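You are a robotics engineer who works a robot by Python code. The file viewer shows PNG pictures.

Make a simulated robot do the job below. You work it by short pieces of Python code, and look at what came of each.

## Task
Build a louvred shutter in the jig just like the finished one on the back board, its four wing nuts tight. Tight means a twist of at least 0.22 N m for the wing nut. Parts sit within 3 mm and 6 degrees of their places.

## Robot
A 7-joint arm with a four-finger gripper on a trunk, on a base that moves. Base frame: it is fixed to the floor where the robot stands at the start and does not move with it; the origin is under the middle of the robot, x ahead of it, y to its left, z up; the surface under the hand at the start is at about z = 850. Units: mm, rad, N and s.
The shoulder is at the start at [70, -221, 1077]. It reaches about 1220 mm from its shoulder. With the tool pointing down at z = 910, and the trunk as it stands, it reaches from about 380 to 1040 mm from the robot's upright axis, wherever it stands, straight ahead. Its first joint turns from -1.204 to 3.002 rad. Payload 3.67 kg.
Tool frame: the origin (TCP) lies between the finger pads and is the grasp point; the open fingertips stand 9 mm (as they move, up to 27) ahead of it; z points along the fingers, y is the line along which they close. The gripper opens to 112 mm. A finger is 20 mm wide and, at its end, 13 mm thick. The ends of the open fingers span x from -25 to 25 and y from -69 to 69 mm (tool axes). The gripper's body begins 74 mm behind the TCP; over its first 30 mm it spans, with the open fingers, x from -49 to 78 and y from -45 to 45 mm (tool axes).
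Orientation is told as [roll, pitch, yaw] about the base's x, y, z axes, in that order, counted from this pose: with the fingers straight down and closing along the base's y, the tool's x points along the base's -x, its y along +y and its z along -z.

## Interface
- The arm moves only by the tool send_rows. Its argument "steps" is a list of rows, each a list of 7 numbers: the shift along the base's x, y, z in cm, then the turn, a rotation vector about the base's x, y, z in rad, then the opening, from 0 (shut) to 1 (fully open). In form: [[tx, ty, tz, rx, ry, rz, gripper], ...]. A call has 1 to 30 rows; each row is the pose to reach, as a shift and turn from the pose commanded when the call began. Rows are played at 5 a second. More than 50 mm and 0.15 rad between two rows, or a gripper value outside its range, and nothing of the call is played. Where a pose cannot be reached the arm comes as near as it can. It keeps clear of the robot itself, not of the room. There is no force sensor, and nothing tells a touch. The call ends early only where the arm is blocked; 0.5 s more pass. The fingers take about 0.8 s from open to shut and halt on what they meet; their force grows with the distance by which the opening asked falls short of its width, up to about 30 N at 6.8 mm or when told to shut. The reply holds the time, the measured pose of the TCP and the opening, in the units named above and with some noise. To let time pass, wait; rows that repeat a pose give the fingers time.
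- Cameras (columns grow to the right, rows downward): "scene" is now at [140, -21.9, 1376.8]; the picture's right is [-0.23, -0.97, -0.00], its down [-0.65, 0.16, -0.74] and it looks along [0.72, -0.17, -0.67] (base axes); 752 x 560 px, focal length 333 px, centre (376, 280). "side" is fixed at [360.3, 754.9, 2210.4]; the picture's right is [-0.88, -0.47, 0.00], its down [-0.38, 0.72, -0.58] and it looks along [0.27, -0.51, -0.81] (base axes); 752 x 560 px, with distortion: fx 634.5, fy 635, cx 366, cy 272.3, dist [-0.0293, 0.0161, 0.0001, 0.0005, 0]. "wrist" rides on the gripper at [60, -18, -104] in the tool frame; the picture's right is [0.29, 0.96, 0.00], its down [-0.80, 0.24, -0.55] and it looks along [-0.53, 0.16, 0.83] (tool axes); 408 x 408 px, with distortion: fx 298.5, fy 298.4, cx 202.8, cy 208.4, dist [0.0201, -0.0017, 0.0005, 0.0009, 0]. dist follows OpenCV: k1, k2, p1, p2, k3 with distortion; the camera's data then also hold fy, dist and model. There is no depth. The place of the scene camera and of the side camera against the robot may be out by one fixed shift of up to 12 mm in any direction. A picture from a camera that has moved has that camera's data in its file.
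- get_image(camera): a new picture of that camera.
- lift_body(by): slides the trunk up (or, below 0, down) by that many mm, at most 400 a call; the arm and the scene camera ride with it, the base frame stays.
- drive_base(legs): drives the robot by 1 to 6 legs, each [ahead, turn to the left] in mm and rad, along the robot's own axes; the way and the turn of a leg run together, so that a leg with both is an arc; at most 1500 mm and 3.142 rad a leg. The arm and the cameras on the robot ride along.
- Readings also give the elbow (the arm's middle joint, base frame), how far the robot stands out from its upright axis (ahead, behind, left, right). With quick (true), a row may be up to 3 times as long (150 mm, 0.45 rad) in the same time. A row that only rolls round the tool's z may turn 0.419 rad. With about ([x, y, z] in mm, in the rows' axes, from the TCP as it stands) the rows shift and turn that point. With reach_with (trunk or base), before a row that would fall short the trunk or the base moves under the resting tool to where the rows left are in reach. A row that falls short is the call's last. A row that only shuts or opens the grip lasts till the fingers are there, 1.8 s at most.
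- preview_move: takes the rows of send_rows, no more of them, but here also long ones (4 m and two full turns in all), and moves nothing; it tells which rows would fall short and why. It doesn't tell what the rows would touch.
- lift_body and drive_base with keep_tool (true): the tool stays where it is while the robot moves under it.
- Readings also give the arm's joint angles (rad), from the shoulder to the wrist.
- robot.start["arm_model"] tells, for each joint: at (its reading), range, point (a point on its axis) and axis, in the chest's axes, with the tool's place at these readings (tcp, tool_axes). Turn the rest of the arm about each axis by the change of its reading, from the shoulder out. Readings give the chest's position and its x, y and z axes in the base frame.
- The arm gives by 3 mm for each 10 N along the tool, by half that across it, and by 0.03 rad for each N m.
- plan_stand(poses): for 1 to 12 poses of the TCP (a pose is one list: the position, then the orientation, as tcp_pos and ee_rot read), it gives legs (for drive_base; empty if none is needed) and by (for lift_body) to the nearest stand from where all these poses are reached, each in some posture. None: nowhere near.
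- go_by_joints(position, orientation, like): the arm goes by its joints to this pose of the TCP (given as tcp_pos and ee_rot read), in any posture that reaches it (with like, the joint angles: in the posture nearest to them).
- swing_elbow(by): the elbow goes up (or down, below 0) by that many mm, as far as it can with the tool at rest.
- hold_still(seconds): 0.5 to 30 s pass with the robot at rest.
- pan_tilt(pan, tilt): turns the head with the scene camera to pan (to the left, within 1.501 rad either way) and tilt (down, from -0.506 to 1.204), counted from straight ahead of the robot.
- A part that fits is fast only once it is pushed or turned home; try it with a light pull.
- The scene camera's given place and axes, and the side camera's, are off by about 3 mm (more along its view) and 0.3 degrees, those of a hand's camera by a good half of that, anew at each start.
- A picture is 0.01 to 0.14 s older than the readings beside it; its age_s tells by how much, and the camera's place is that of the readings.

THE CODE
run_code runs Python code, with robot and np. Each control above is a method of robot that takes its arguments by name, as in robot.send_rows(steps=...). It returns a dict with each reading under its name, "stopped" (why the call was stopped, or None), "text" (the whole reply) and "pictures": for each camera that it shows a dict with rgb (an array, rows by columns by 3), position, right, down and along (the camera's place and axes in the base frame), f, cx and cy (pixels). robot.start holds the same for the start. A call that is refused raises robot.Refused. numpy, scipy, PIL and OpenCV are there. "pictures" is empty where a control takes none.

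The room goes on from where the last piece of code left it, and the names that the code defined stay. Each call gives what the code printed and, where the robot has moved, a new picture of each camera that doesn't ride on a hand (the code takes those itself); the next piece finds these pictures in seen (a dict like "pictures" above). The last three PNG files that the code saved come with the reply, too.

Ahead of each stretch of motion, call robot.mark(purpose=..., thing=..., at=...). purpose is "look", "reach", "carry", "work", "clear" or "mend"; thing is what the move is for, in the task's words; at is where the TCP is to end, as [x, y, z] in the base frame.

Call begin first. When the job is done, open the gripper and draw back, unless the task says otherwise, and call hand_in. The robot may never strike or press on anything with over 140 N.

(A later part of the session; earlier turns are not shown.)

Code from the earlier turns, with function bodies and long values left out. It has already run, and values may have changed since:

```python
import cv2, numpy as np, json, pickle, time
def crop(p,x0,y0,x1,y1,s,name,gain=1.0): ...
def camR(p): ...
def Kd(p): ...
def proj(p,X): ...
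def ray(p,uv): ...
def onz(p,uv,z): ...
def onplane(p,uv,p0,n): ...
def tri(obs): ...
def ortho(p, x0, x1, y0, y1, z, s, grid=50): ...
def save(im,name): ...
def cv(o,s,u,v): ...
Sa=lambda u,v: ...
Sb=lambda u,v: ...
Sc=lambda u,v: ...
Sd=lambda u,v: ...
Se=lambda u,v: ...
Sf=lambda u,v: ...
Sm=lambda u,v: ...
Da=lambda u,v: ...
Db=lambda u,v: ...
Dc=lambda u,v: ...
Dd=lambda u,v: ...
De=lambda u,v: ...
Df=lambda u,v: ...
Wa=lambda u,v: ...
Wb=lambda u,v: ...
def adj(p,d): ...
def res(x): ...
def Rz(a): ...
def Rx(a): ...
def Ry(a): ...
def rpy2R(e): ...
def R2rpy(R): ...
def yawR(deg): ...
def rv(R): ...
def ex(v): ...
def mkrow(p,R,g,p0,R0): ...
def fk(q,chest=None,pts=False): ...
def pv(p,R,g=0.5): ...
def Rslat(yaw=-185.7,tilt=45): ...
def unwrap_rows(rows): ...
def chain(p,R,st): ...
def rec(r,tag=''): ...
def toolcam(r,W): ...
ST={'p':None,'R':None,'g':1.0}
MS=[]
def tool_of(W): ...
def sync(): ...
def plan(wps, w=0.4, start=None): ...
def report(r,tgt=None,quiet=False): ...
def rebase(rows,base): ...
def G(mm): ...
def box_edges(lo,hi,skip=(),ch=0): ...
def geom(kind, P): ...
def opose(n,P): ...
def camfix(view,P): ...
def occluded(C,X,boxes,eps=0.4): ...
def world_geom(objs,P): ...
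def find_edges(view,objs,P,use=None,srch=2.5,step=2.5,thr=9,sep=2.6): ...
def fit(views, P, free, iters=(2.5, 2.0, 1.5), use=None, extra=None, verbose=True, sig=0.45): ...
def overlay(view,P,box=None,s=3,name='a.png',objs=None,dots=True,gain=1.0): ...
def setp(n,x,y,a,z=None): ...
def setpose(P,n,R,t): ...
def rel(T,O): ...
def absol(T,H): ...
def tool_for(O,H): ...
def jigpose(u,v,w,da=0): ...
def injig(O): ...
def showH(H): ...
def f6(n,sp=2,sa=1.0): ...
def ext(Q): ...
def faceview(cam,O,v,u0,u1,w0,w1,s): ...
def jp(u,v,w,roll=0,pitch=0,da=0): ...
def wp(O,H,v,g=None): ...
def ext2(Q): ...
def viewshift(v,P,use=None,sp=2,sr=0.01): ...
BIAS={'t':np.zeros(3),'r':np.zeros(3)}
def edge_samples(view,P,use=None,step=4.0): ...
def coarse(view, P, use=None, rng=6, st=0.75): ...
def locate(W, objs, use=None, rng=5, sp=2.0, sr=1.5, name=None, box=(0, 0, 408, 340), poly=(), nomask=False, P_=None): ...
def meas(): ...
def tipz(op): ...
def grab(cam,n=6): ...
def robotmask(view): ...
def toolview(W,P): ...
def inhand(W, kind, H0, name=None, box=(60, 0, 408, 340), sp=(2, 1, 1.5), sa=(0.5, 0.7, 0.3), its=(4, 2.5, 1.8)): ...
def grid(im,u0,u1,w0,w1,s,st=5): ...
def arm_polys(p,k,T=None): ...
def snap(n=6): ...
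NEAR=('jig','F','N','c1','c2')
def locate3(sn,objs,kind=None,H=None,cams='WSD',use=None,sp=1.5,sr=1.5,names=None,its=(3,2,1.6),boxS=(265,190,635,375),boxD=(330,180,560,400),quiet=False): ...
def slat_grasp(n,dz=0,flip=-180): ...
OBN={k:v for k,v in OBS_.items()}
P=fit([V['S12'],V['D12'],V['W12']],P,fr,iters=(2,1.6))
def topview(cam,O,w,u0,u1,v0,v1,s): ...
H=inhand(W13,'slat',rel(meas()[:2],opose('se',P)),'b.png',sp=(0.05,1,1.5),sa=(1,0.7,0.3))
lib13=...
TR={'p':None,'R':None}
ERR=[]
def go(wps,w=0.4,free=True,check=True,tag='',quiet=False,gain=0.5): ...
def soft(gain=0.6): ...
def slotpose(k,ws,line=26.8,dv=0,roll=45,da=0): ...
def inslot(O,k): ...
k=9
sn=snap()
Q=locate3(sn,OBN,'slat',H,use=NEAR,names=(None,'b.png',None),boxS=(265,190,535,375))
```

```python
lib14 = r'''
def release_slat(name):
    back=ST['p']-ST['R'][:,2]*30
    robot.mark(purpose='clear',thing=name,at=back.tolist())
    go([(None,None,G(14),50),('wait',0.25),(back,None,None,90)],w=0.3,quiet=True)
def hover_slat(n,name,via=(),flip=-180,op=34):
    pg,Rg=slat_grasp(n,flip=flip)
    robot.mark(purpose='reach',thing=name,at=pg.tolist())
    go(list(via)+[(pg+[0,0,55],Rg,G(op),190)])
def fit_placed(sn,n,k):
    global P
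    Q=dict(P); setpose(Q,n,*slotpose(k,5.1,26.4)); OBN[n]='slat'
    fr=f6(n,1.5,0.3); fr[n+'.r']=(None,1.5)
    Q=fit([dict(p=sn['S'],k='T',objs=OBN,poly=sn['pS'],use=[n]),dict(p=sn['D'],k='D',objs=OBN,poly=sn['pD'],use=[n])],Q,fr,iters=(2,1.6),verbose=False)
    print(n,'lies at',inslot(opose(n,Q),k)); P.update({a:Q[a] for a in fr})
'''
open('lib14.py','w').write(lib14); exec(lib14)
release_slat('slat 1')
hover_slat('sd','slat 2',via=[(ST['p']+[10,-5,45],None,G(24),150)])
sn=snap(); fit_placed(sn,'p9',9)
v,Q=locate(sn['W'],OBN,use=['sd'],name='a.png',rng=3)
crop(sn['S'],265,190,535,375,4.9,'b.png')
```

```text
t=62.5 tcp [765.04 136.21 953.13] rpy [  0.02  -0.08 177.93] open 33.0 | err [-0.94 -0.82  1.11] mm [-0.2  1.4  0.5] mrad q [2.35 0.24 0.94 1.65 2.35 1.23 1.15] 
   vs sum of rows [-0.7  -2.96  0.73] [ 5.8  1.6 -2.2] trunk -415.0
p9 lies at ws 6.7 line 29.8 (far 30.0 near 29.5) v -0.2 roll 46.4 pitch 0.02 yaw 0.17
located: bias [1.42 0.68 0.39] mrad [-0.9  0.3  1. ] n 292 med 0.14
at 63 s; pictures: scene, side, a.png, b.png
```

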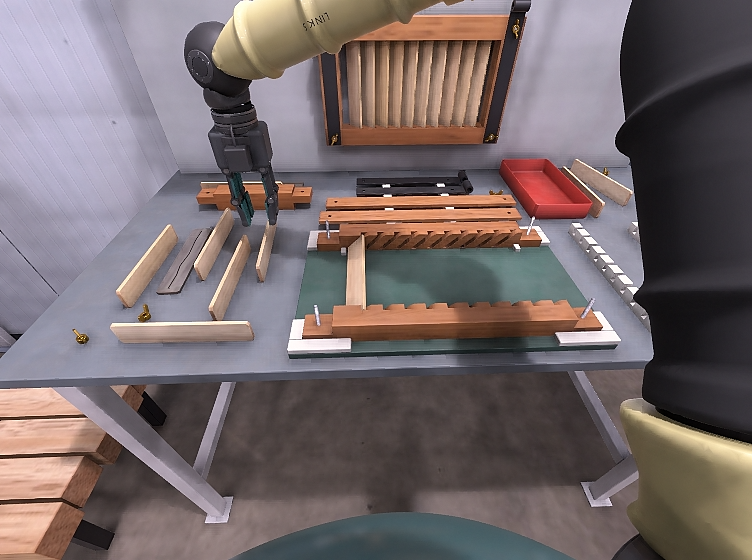

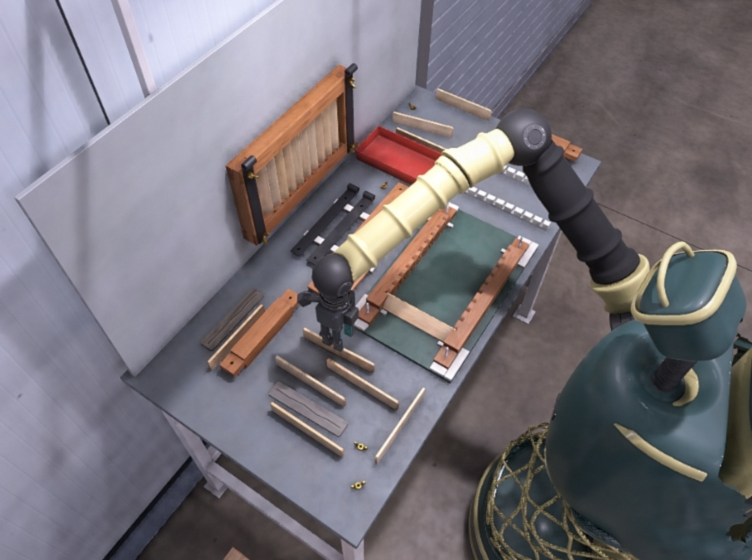

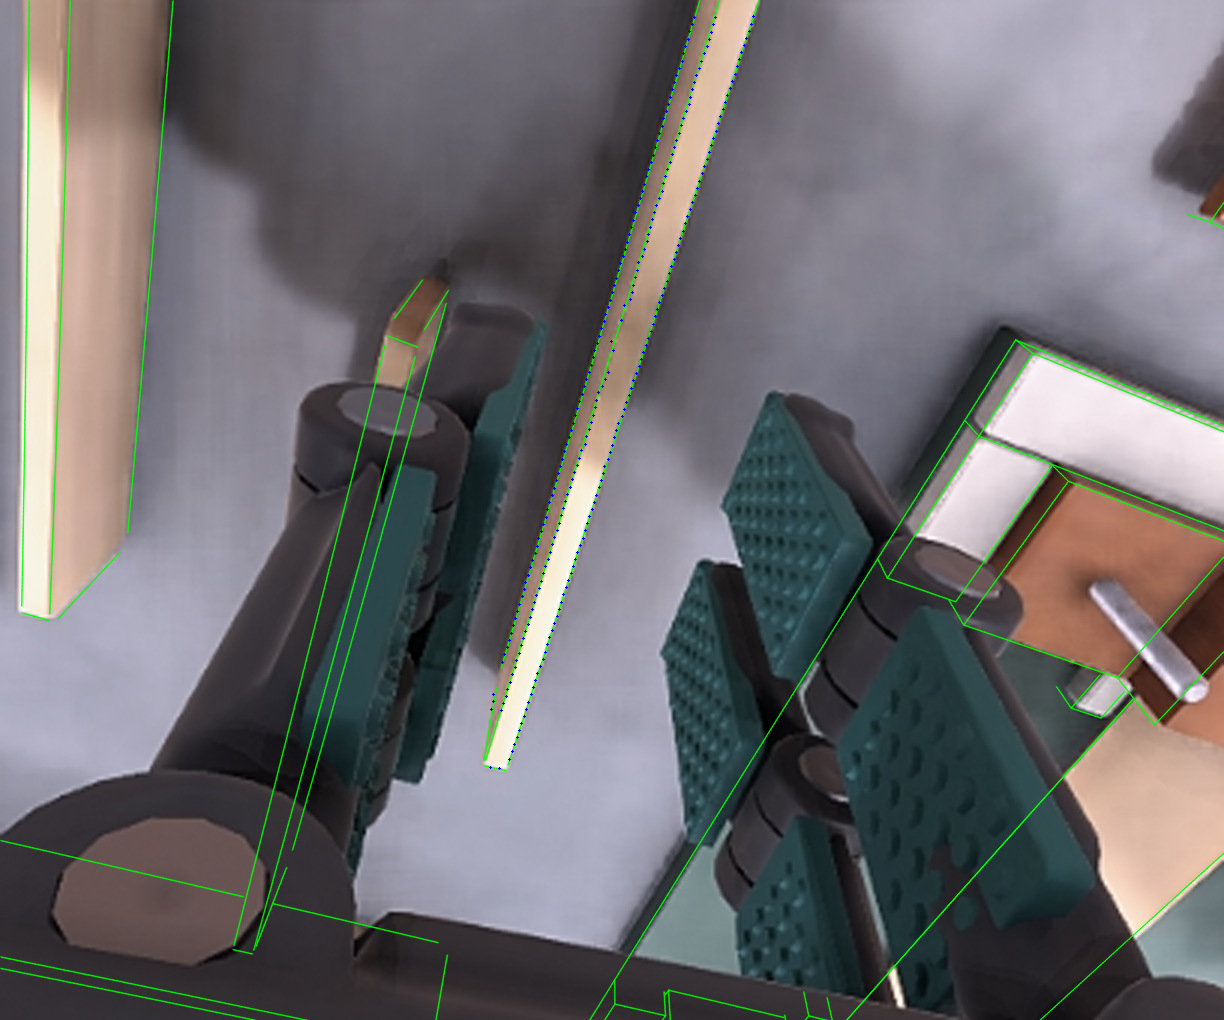

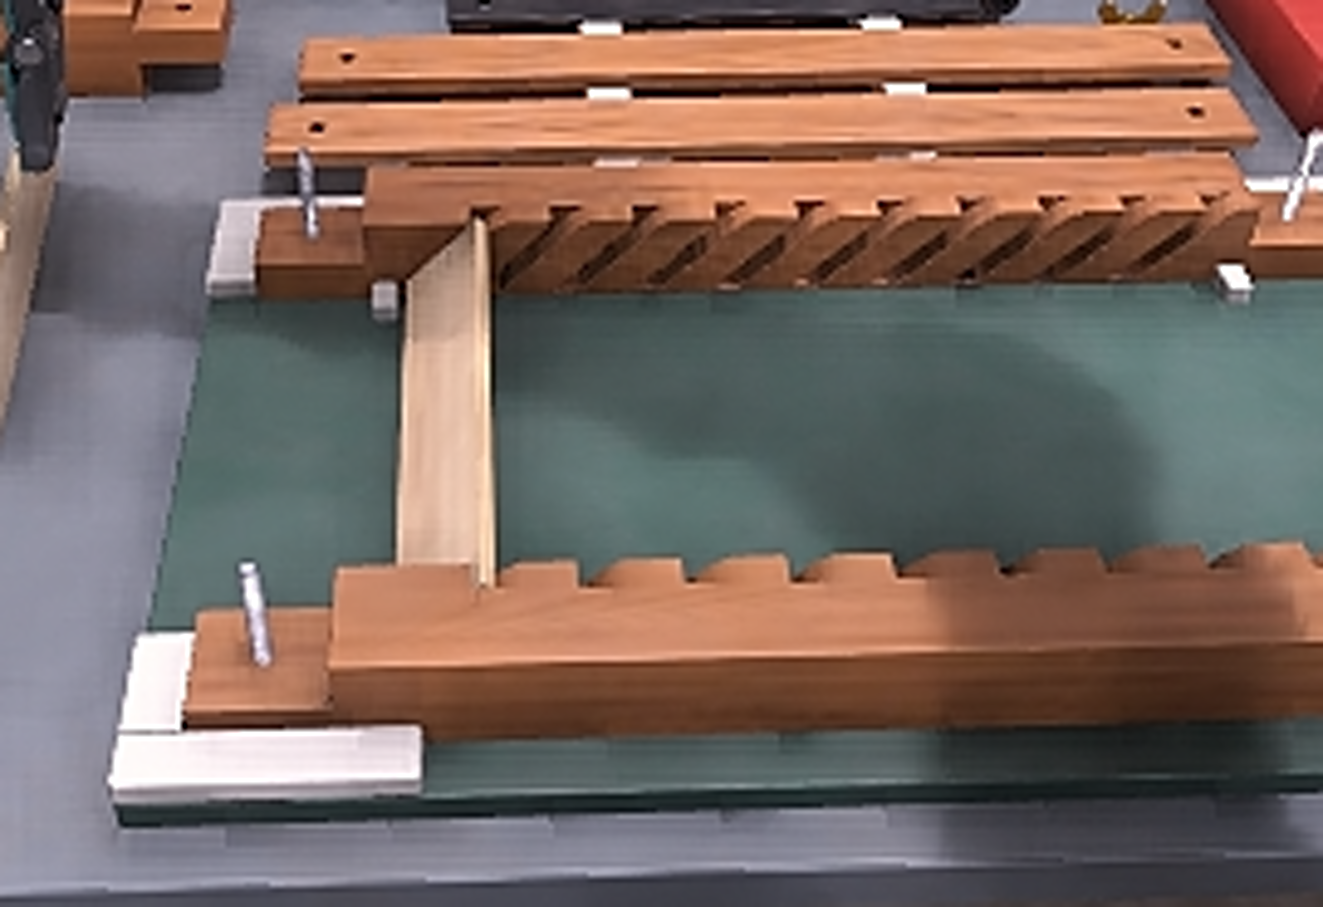

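```python
lib14b = r'''
def fit_placed(sn,n,k,name=None,box=(265,190,635,375)):
    global P
    Q=dict(P); setpose(Q,n,*slotpose(k,5.1,26.8)); OBN[n]='slat'
    fr=f6(n,1.5,0.3); fr[n+'.r']=(None,1.0); keep=list(fr)
    for i in range(6):
        for c in('ts','td'): Q[c+'_%d'%i]=0; fr[c+'_%d'%i]=(0,0.6)
    us=[n,'jig','F','N']; vs=dict(p=sn['S'],k='T',objs=OBN,poly=sn['pS'],use=us,id='ts')
    Q=fit([vs,dict(p=sn['D'],k='D',objs=OBN,poly=sn['pD'],use=us,id='td')],Q,fr,iters=(2,1.6),verbose=False)
    print(n,'lies at',inslot(opose(n,Q),k),'| cam',np.round([Q['ts_%d'%i] for i in range(6)],2)); P.update({a:Q[a] for a in keep})
    if name: overlay(vs,Q,box,1330/(box[2]-box[0]),name)
def pick_slat(n,flip=-180,op=20,off=(0,0,0),name=None,gain=0.6):
    soft(gain); pg,Rg=slat_grasp(n,flip=flip); pg=pg+np.array(off,float)
    go([(pg+[0,0,24],Rg,G(op+2),90),(pg,Rg,G(op),55),('wait',0.1),(None,None,0,50),('wait',0.35)],w=0.3)
    W=grab('wrist',8); H0=rel(meas()[:2],opose(n,P)); print('expected',end=' '); showH(H0)
    H0=(np.diag([1.,-1,-1]) if H0[0][0,0]>0 else np.diag([-1.,1,-1]),np.array([H0[1][0],0,H0[1][2]]))
    H=inhand(W,'slat',H0,name,sp=(0.05,0.5,0.7),sa=(0.5,0.5,0.3)); OBN.pop(n)
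    if H[0][0,0]<0: H=(H[0]@Rz(np.pi),H[1])
    return H
def carry_slat(k,H,name,via=(),lift=70):
    robot.mark(purpose='carry',thing=name,at=tool_for(slotpose(k,5.3),H)[0].tolist())
    go([(ST['p']+[0,0,lift],None,None,140)]+list(via)+[wp(slotpose(k,85,40),H,200),wp(slotpose(k,62),H,110),wp(slotpose(k,43),H,70),('wait',0.2)])
def check_slat(k,H,name=None,box=(265,190,635,375)):
    sn=snap(); Q=locate3(sn,OBN,'slat',H,use=NEAR,names=(None,name,None),boxS=box); print(inslot(opose('h',Q),k)); return sn
def insert_slat(k,H,gain=0.6):
    soft(gain)
    go([wp(slotpose(k,37,da=0.1),H,35),wp(slotpose(k,22,27.2,da=0.1),H,40),wp(slotpose(k,4.3,27.2,da=0.1),H,45)],w=0.3)
'''
open('lib14b.py','w').write(lib14b); exec(lib14b)
fit_placed(sn,'p9',9,'b.png',(300,210,440,330))
H=pick_slat('sd',name='a.png')
```

```text
p9 lies at ws 6.5 line 29.4 (far 29.8 near 29.0) v -0.2 roll 46.1 pitch 0.01 yaw 0.23 | cam [ 0.07  0.04 -0.03 -0.48  0.07  0.14]
t=64.8 tcp [764.91 139.34 898.01] rpy [  0.18   0.   177.94] open 0.1 | err [-1.07  2.31  0.99] mm [-3.2  0.1  0.7] mrad q [2.31 0.23 0.91 1.69 2.3  1.15 1.18] 
   vs sum of rows [-1.87 -0.35  1.13] [ 3.   0.9 -2.4] trunk -415.0
expected in hand: t [ 1.15  2.12 48.61] rot [-179.82   -0.      0.04]
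n 30 in hand: t [ 1.15 -0.72 48.75] rot [180.    -0.11  -0.4 ]
at 65 s; pictures: scene, side, b.png, a.png
```

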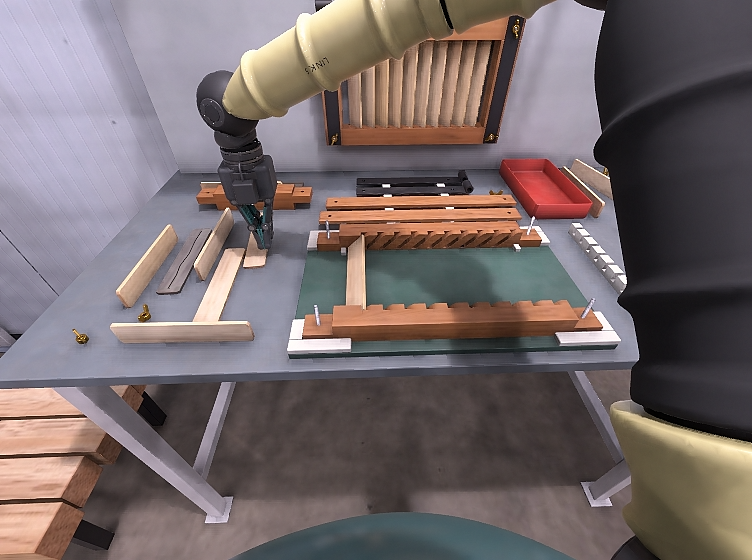

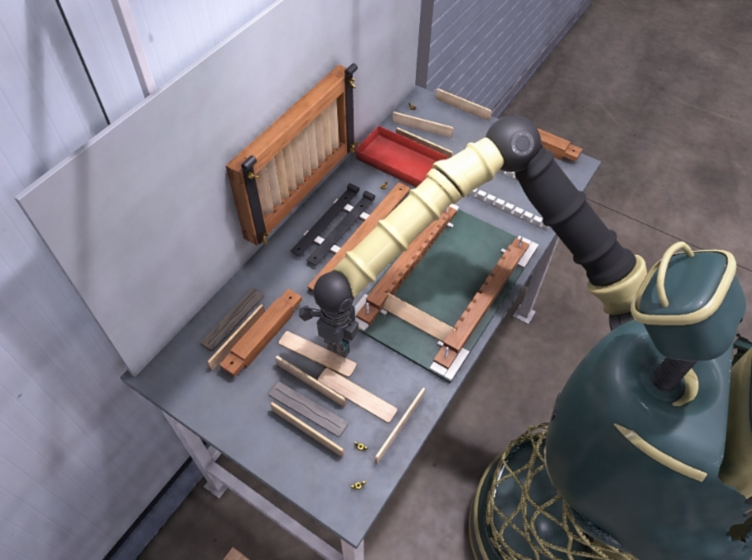

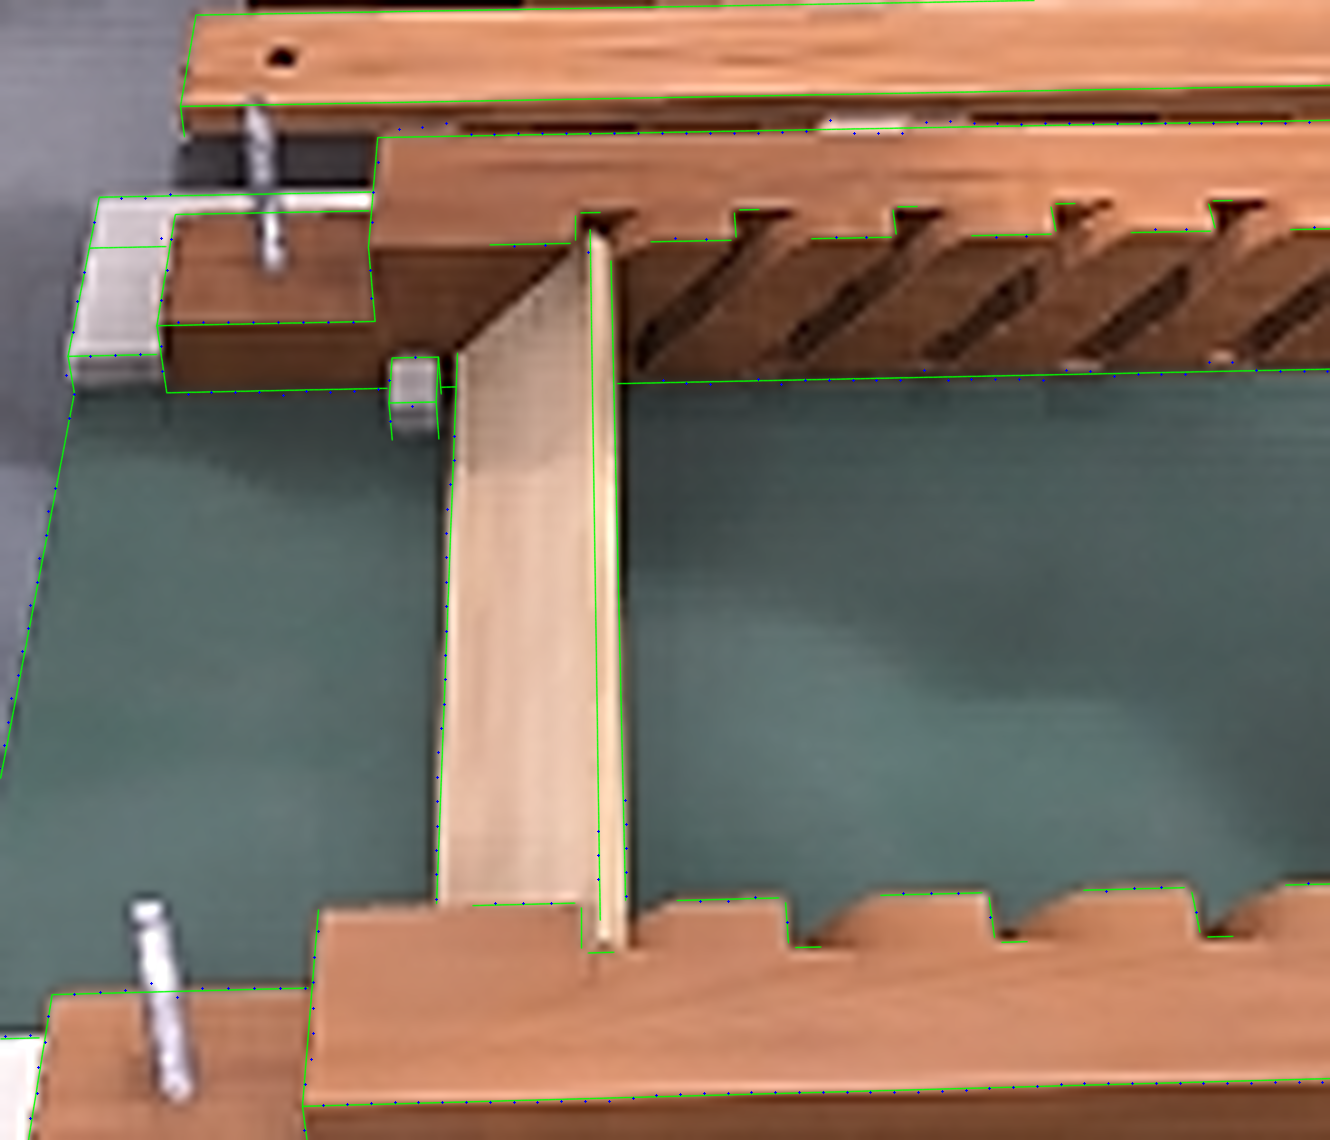

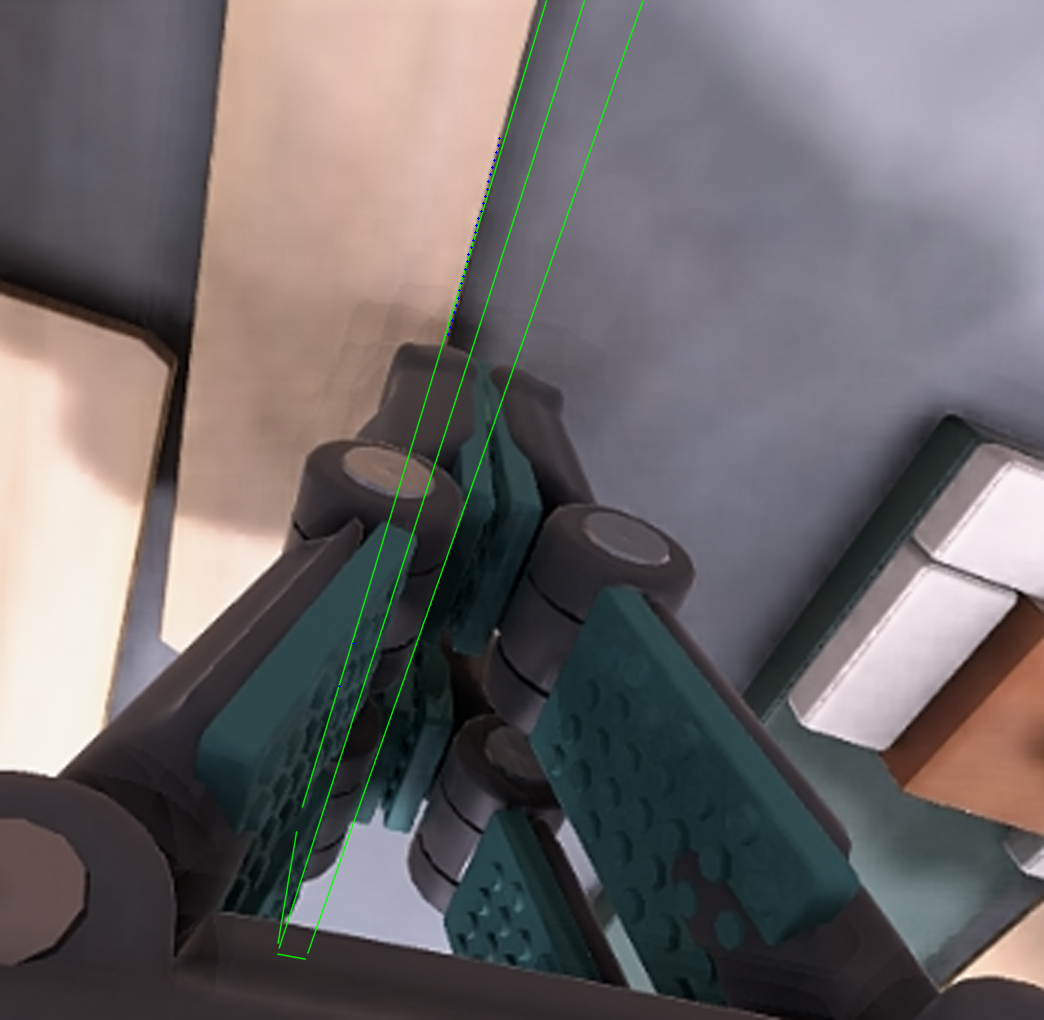

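```python
sn=snap()
for n in ('sd','sc'):
    R,t=opose(n,P); setpose(P,n+'f',R@Rx(-np.pi/2),t+R@[0,3,2.9]); OBN[n+'f']='slat'
OBN.pop('sc')
vs=dict(p=sn['S'],k='T',objs=OBN,poly=sn['pS'],id='ts'); vd=dict(p=sn['D'],k='D',objs=OBN,poly=sn['pD'],id='td'); vw=dict(p=sn['W'],k='W',objs=OBN,id='tmp')
for i in range(6): P['ts_%d'%i]=0;P['td_%d'%i]=0;P['tmp_%d'%i]=(meas()[1].T@BIAS['t'])[i] if i<3 else 0
for n in ('sdf','scf'):
    d=coarse(vd,P,[n],8,1); print(n,d,coarse(vs,P,[n],8,1)); P[n+'.x']+=d[0]; P[n+'.y']+=d[1]
fr={n+a:(None,3) for n in('sdf','scf','sb','sf','sa') for a in('.x','.y','.a')}
for i in range(6):
    for c in('ts','td','tmp'): fr[c+'_%d'%i]=(None,0.6)
Q=fit([vs,vd,vw],P,fr,iters=(3,2.5,1.6))
for n in('sdf','scf'):
    print(n,[round(Q[n+a]-P[n[:2]+a],2) for a in('.x','.y','.a')])
    for a in('.x','.y','.a'): P[n+a]=Q[n+a]
overlay(vs,Q,(90,180,330,360),5,'a.png'); overlay(vd,Q,(250,300,440,470),6,'b.png')
ST0=dict(ST); ST['p']=np.array([765.5,136.5,952.5]); ST['g']=G(34); pg=np.array([766,137,897.])
print(plan([(pg+[0,0,24],None,G(22),90),(pg,None,G(20),55),('wait',0.1),(None,None,0,50),('wait',0.35)],0.3)[0][:,[2,6]]*[10,112]); ST.update(ST0)
```

```text
sdf [7. 6. 0.] [-8.  2.  0.]
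scf [-1. -1.  0.] [1. 0. 0.]
views: [(1470, 0.16), (688, 0.14), (288, 0.27)]
sdf.x 773.04±2.99, sdf.y 145.33±0.27, sdf.a -3.97±0.13, scf.x 674.27±0.14, scf.y 190.42±0.26, scf.a -6.01±0.16, sb.x 784.43±0.58, sb.y 238.11±0.20, sb.a -5.85±0.12, sf.x 552.36±0.20, sf.y 235.64±0.36, sf.a 83.60±0.15, sa.x 730.91±0.36, sa.y 342.40±0.22, sa.a -5.63±0.16, ts_0 0.23±0.16, td_0 0.09±0.49, tmp_0 1.32±0.12, ts_1 0.03±0.22, td_1 -0.05±0.40, tmp_1 -0.01±0.17, ts_2 0.04±0.23, td_2 -0.08±0.47, tmp_2 -0.21±0.16, ts_3 -0.35±0.30, td_3 0.02±0.27, tmp_3 -0.10±0.58, ts_4 0.17±0.36, td_4 -0.04±0.33, tmp_4 0.14±0.59, ts_5 0.20±0.30, td_5 -0.14±0.29, tmp_5 0.07±0.56
sdf [np.float64(7.06), np.float64(8.3), np.float64(-1.87)]
scf [np.float64(-0.22), np.float64(2.35), np.float64(0.35)]
[[ -5.77  31.8 ]
 [-20.77  26.11]
 [-34.76  22.03]
 [-45.44  20.84]
 [-53.58  19.55]
 [-55.5    9.11]
 [-55.5    0.15]
 [-55.5    0.  ]
 [-55.5    0.  ]]
at 65 s; pictures: a.png, b.png
```

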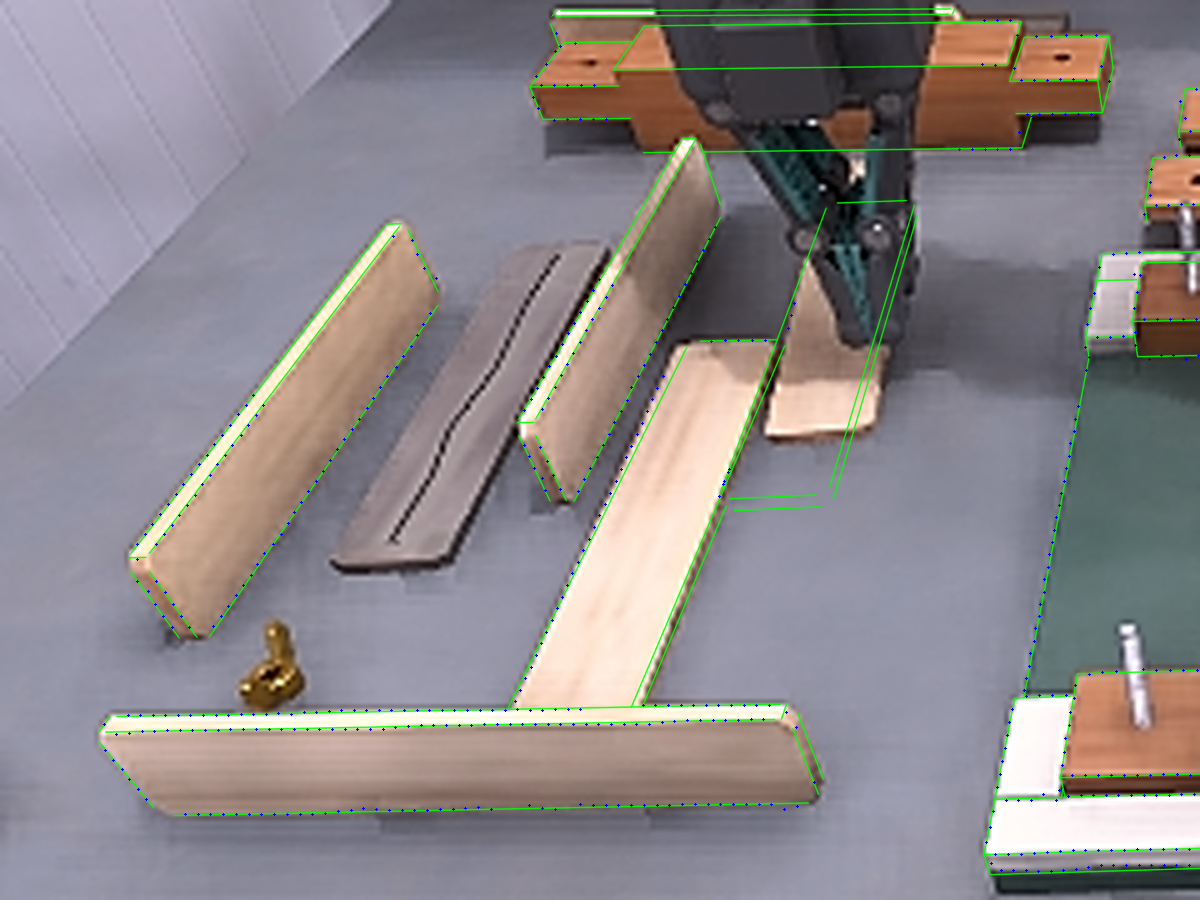

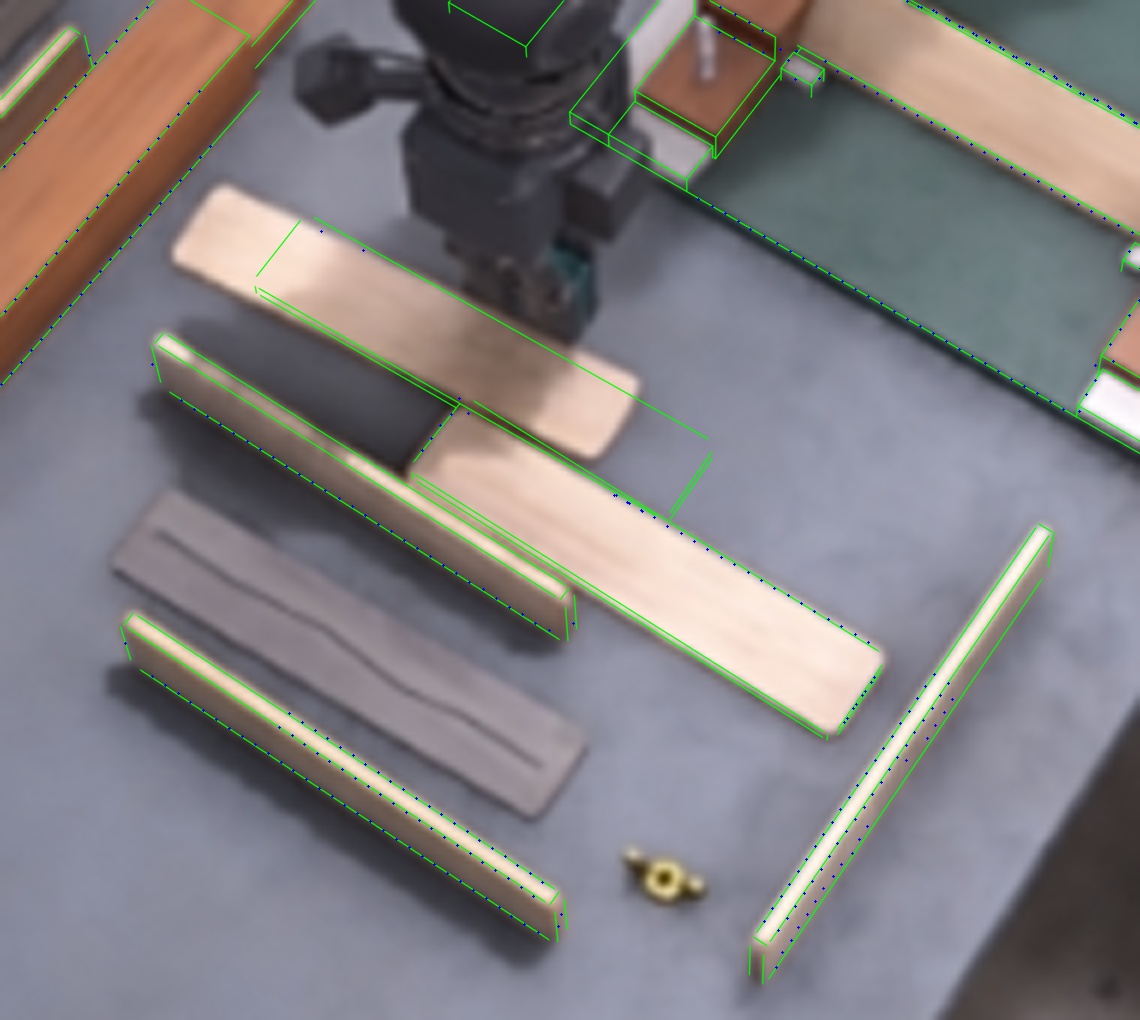

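```python
P['sdf.x']+=38; P['sdf.y']-=4; P['sdf.a']=-6.5
d=coarse(vd,P,['sdf'],8,1); print(d); P['sdf.x']+=d[0]; P['sdf.y']+=d[1]
vd['poly']=[[(315,270),(360,270),(360,340),(348,358),(325,348),(315,325)]]; vd.pop('mask'); vs['poly']=[[(215,100),(280,100),(276,250),(255,250),(225,200)]]; vs.pop('mask')
Q=fit([vs,vd,vw],P,fr,iters=(4,2.5,1.6))
for n in('sdf','scf'):
    for a in('.x','.y','.a'): P[n+a]=Q[n+a]
overlay(vw,Q,(0,0,408,340),3,'a.png'); overlay(vd,Q,(250,300,440,470),6,'b.png')
for n in('sdf','scf','sb'):
    R,t=opose(n,P); print(n,[np.round(t+R@[u,0,w],1) for u in(-98,98) for w in(0,38.6)])
```

```text
[1. 6. 0.]
views: [(1613, 0.16), (862, 0.14), (257, 0.25)]
sdf.x 811.05±0.74, sdf.y 143.34±0.23, sdf.a -3.30±0.22, scf.x 674.29±0.14, scf.y 190.29±0.27, scf.a -5.93±0.17, sb.x 784.47±0.58, sb.y 238.12±0.20, sb.a -5.85±0.12, sf.x 552.38±0.20, sf.y 235.65±0.35, sf.a 83.59±0.14, sa.x 730.93±0.36, sa.y 342.39±0.21, sa.a -5.63±0.16, ts_0 0.24±0.15, td_0 0.11±0.48, tmp_0 1.32±0.13, ts_1 0.02±0.20, td_1 -0.05±0.38, tmp_1 -0.03±0.17, ts_2 0.02±0.20, td_2 -0.08±0.47, tmp_2 -0.22±0.17, ts_3 -0.27±0.26, td_3 0.02±0.26, tmp_3 -0.11±0.58, ts_4 0.17±0.32, td_4 -0.04±0.33, tmp_4 0.15±0.59, ts_5 0.17±0.27, td_5 -0.20±0.27, tmp_5 0.01±0.56
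sdf [array([713.2, 149. , 852.3]), array([715.4, 187.5, 852.3]), array([908.9, 137.7, 852.3]), array([911.1, 176.2, 852.3])]
scf [array([576.8, 200.4, 852.3]), array([580.8, 238.8, 852.3]), array([771.8, 180.2, 852.3]), array([775.8, 218.6, 852.3])]
sb [array([686.7, 248. , 849.4]), array([686.7, 248. , 888. ]), array([881.7, 228.3, 849.4]), array([881.7, 228.3, 888. ])]
at 65 s; pictures: a.png, b.png
```

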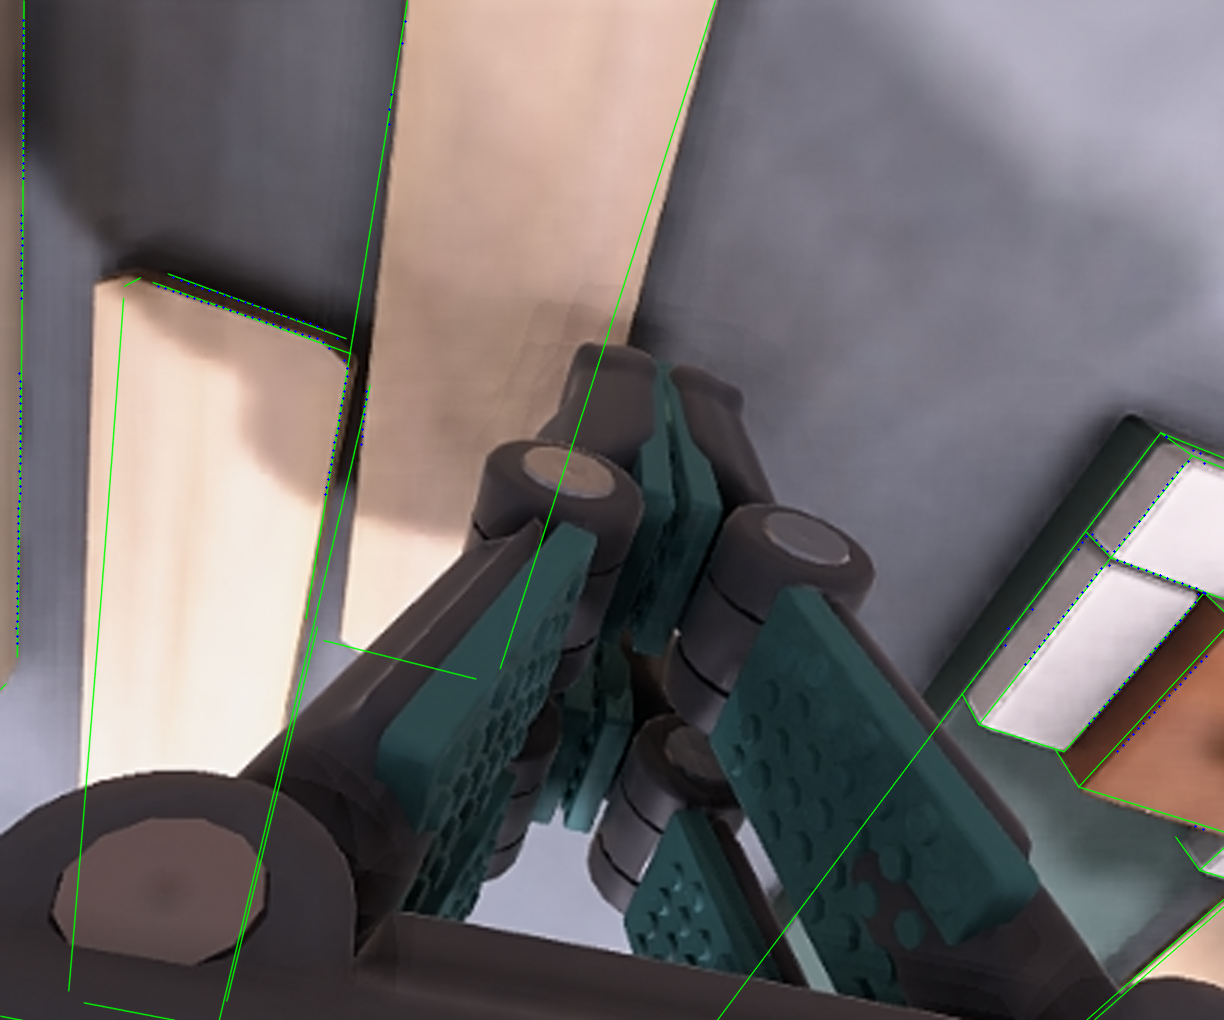

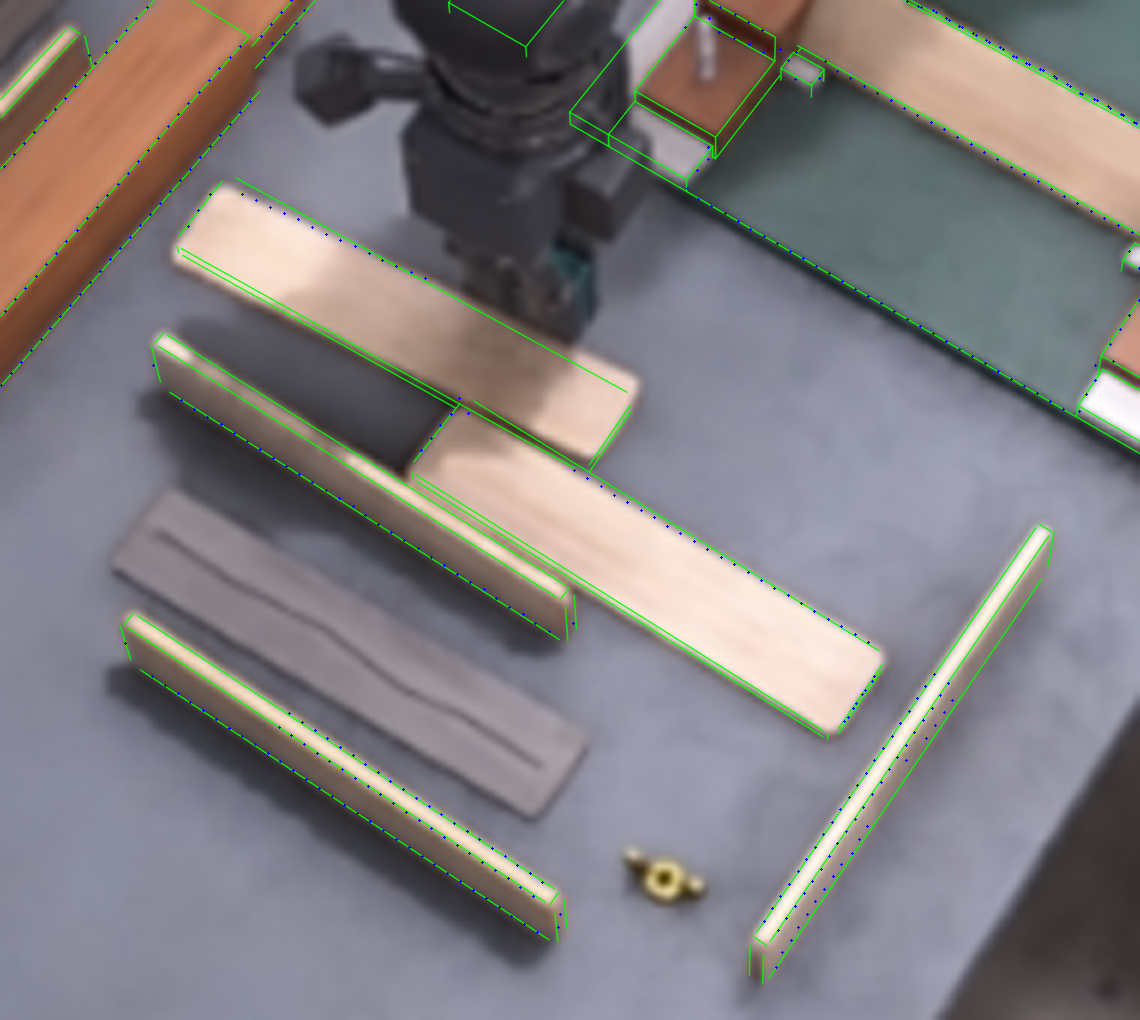

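```python
cam=camfix(vw,Q)
e=onz(cam,[cv((0,0),3,*u) for u in [(407,0),(342,640),(716,0),(630,345),(95,285),(80,780),(350,360),(285,740)]],855.3); print(e)
for n,(a,b,c,d) in (('sdf',e[:4]),('scf',e[4:])):
    ang=np.degrees(np.arctan2(*(c-d)[[1,0]]))*.4+.6*np.degrees(np.arctan2(*(a-b)[[1,0]])); t=np.array([np.cos(np.radians(ang)),np.sin(np.radians(ang)),0]); nrm=np.array([-t[1],t[0],0])
    print(n,ang,'width',((a+b)/2-(c+d)/2)@nrm)
    m=(c+d)/2; x=P[n+'.x']; P[n+'.y']=m[1]+(x-m[0])*t[1]/t[0]; P[n+'.a']=ang
Q=fit([vs,vd,vw],P,fr,iters=(2.5,1.6))
for n in('sdf','scf'):
    for a in('.x','.y','.a'): P[n+a]=Q[n+a]
overlay(vw,Q,(0,0,408,340),3,'a.png')
for n in('sdf','scf','sb'):
    R,t=opose(n,P); print(n,[np.round(t+R@[u,0,w],1) for u in(-98,98) for w in(0,38.6)])
```

```text
[[821.4  181.4  855.3 ]
 [715.7  180.02 855.3 ]
 [831.85 142.01 855.3 ]
 [785.6  140.83 855.3 ]
 [773.16 222.97 855.3 ]
 [663.91 231.37 855.3 ]
 [771.64 184.03 855.3 ]
 [686.67 189.16 855.3 ]]
sdf 1.0314072939514616 width 40.0029927969238
scf -4.020535731400736 width 39.723301957192874
views: [(1615, 0.15), (861, 0.13), (286, 0.18)]
sdf.x 811.90±0.68, sdf.y 141.90±0.15, sdf.a -0.20±0.15, scf.x 674.94±0.15, scf.y 191.73±0.27, scf.a -4.47±0.24, sb.x 784.28±0.58, sb.y 237.98±0.20, sb.a -5.86±0.12, sf.x 552.39±0.20, sf.y 235.62±0.35, sf.a 83.59±0.14, sa.x 730.93±0.36, sa.y 342.36±0.21, sa.a -5.63±0.16, ts_0 0.26±0.15, td_0 0.12±0.48, tmp_0 1.27±0.12, ts_1 0.04±0.20, td_1 -0.08±0.38, tmp_1 0.07±0.17, ts_2 0.01±0.20, td_2 -0.13±0.47, tmp_2 -0.08±0.16, ts_3 -0.30±0.26, td_3 0.02±0.26, tmp_3 -0.11±0.58, ts_4 0.18±0.32, td_4 -0.05±0.33, tmp_4 0.11±0.59, ts_5 0.13±0.27, td_5 -0.23±0.27, tmp_5 -0.08±0.56
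sdf [array([713.9, 142.2, 852.3]), array([714. , 180.8, 852.3]), array([909.9, 141.6, 852.3]), array([910. , 180.2, 852.3])]
scf [array([577.2, 199.4, 852.3]), array([580.3, 237.9, 852.3]), array([772.6, 184.1, 852.3]), array([775.7, 222.6, 852.3])]
sb [array([686.7, 248. , 849.4]), array([686.7, 248. , 888. ]), array([881.7, 228.3, 849.4]), array([881.7, 228.3, 888. ])]
at 65 s; pictures: a.png
```

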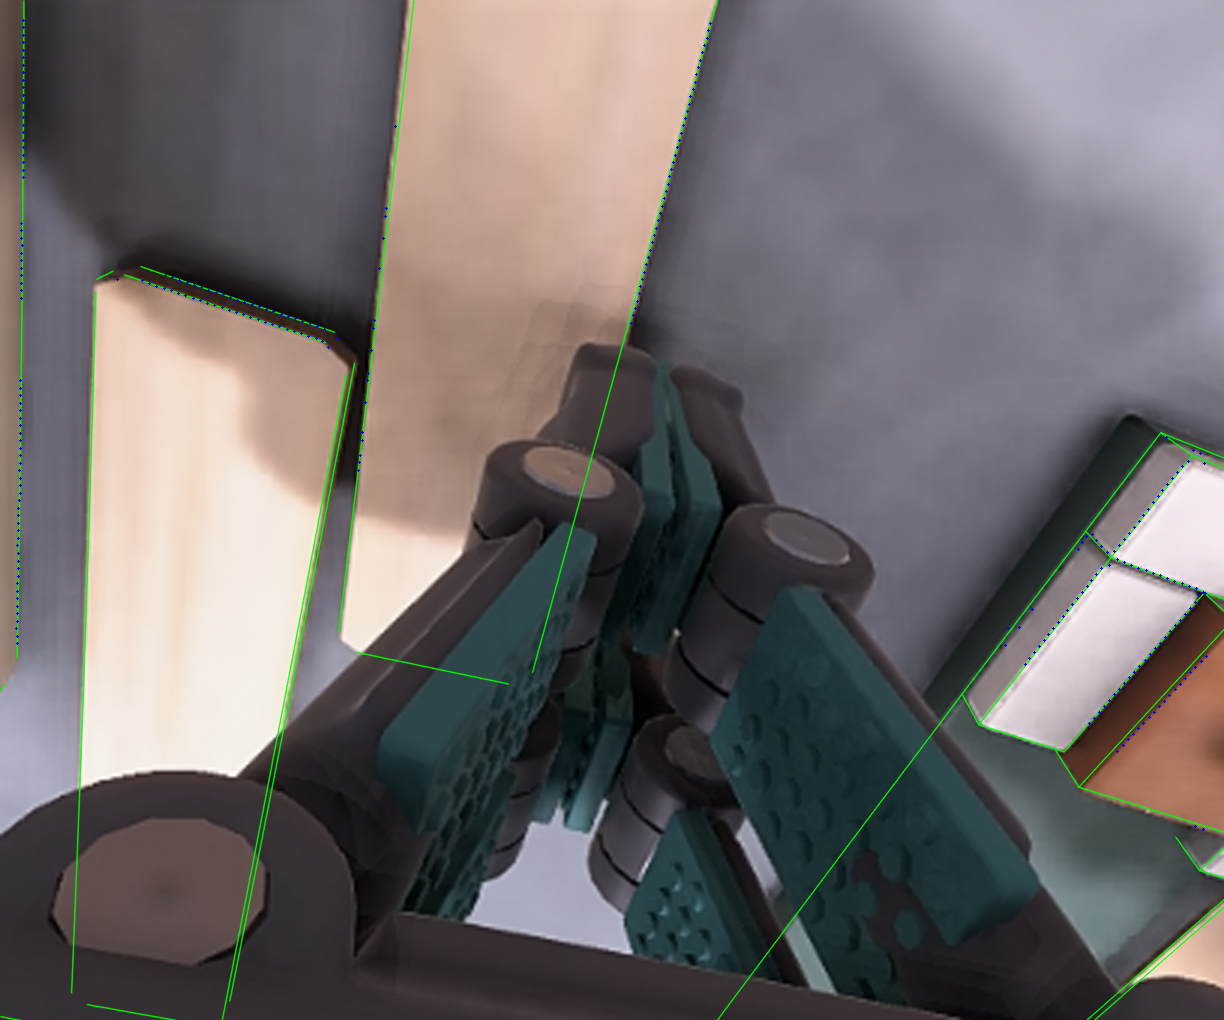

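```python
for n in('sdf','scf'):
    R,t=opose(n,P); setpose(P,n,R@Rx(np.pi),t+R@[0,0,39.05])
P['sH']=39.5
for n in ('sa','sb','sf','sg','sh','si','sj'): P[n+'.z']=-0.9
def slat_grasp(n,dz=0,flip=-180):
    R,t=opose(n,P); return t+[0,0,P['sH']+8+dz], yawR(P[n+'.a']+flip)
def flat_grasp(n,du=0):
    R,t=opose(n,P); c=t+R@[du,0,P['sH']/2]; return np.array([c[0],c[1],875.8]),yawR(P[n+'.a']-180)
pg,Rg=flat_grasp('sdf'); print(pg)
robot.mark(purpose='mend',thing='slat 2',at=pg.tolist())
soft(0.5)
go([(pg+[0,0,32],Rg,G(52),90),('wait',0.2)],w=0.3)
sn=snap(); v,Q=locate(sn['W'],OBN,use=['sdf','scf','sb'],name='a.png',rng=2)
```

```text
[811.97 161.2  875.8 ]
t=66.2 tcp [813.1  161.71 907.47] rpy [  0.16   0.33 179.63] open 51.6 | err [ 1.13  0.51 -0.33] mm [-2.8 -5.7 -3. ] mrad q [2.25 0.18 0.93 1.53 2.31 1.21 1.09] 
   vs sum of rows [-0.21 -1.    0.31] [ 1.8 -4.8 -5.7] trunk -415.0
located: bias [ 0.52 -0.87  0.74] mrad [ 0.  -0.1 -2.8] n 364 med 0.42
at 66 s; pictures: scene, side, a.png
```

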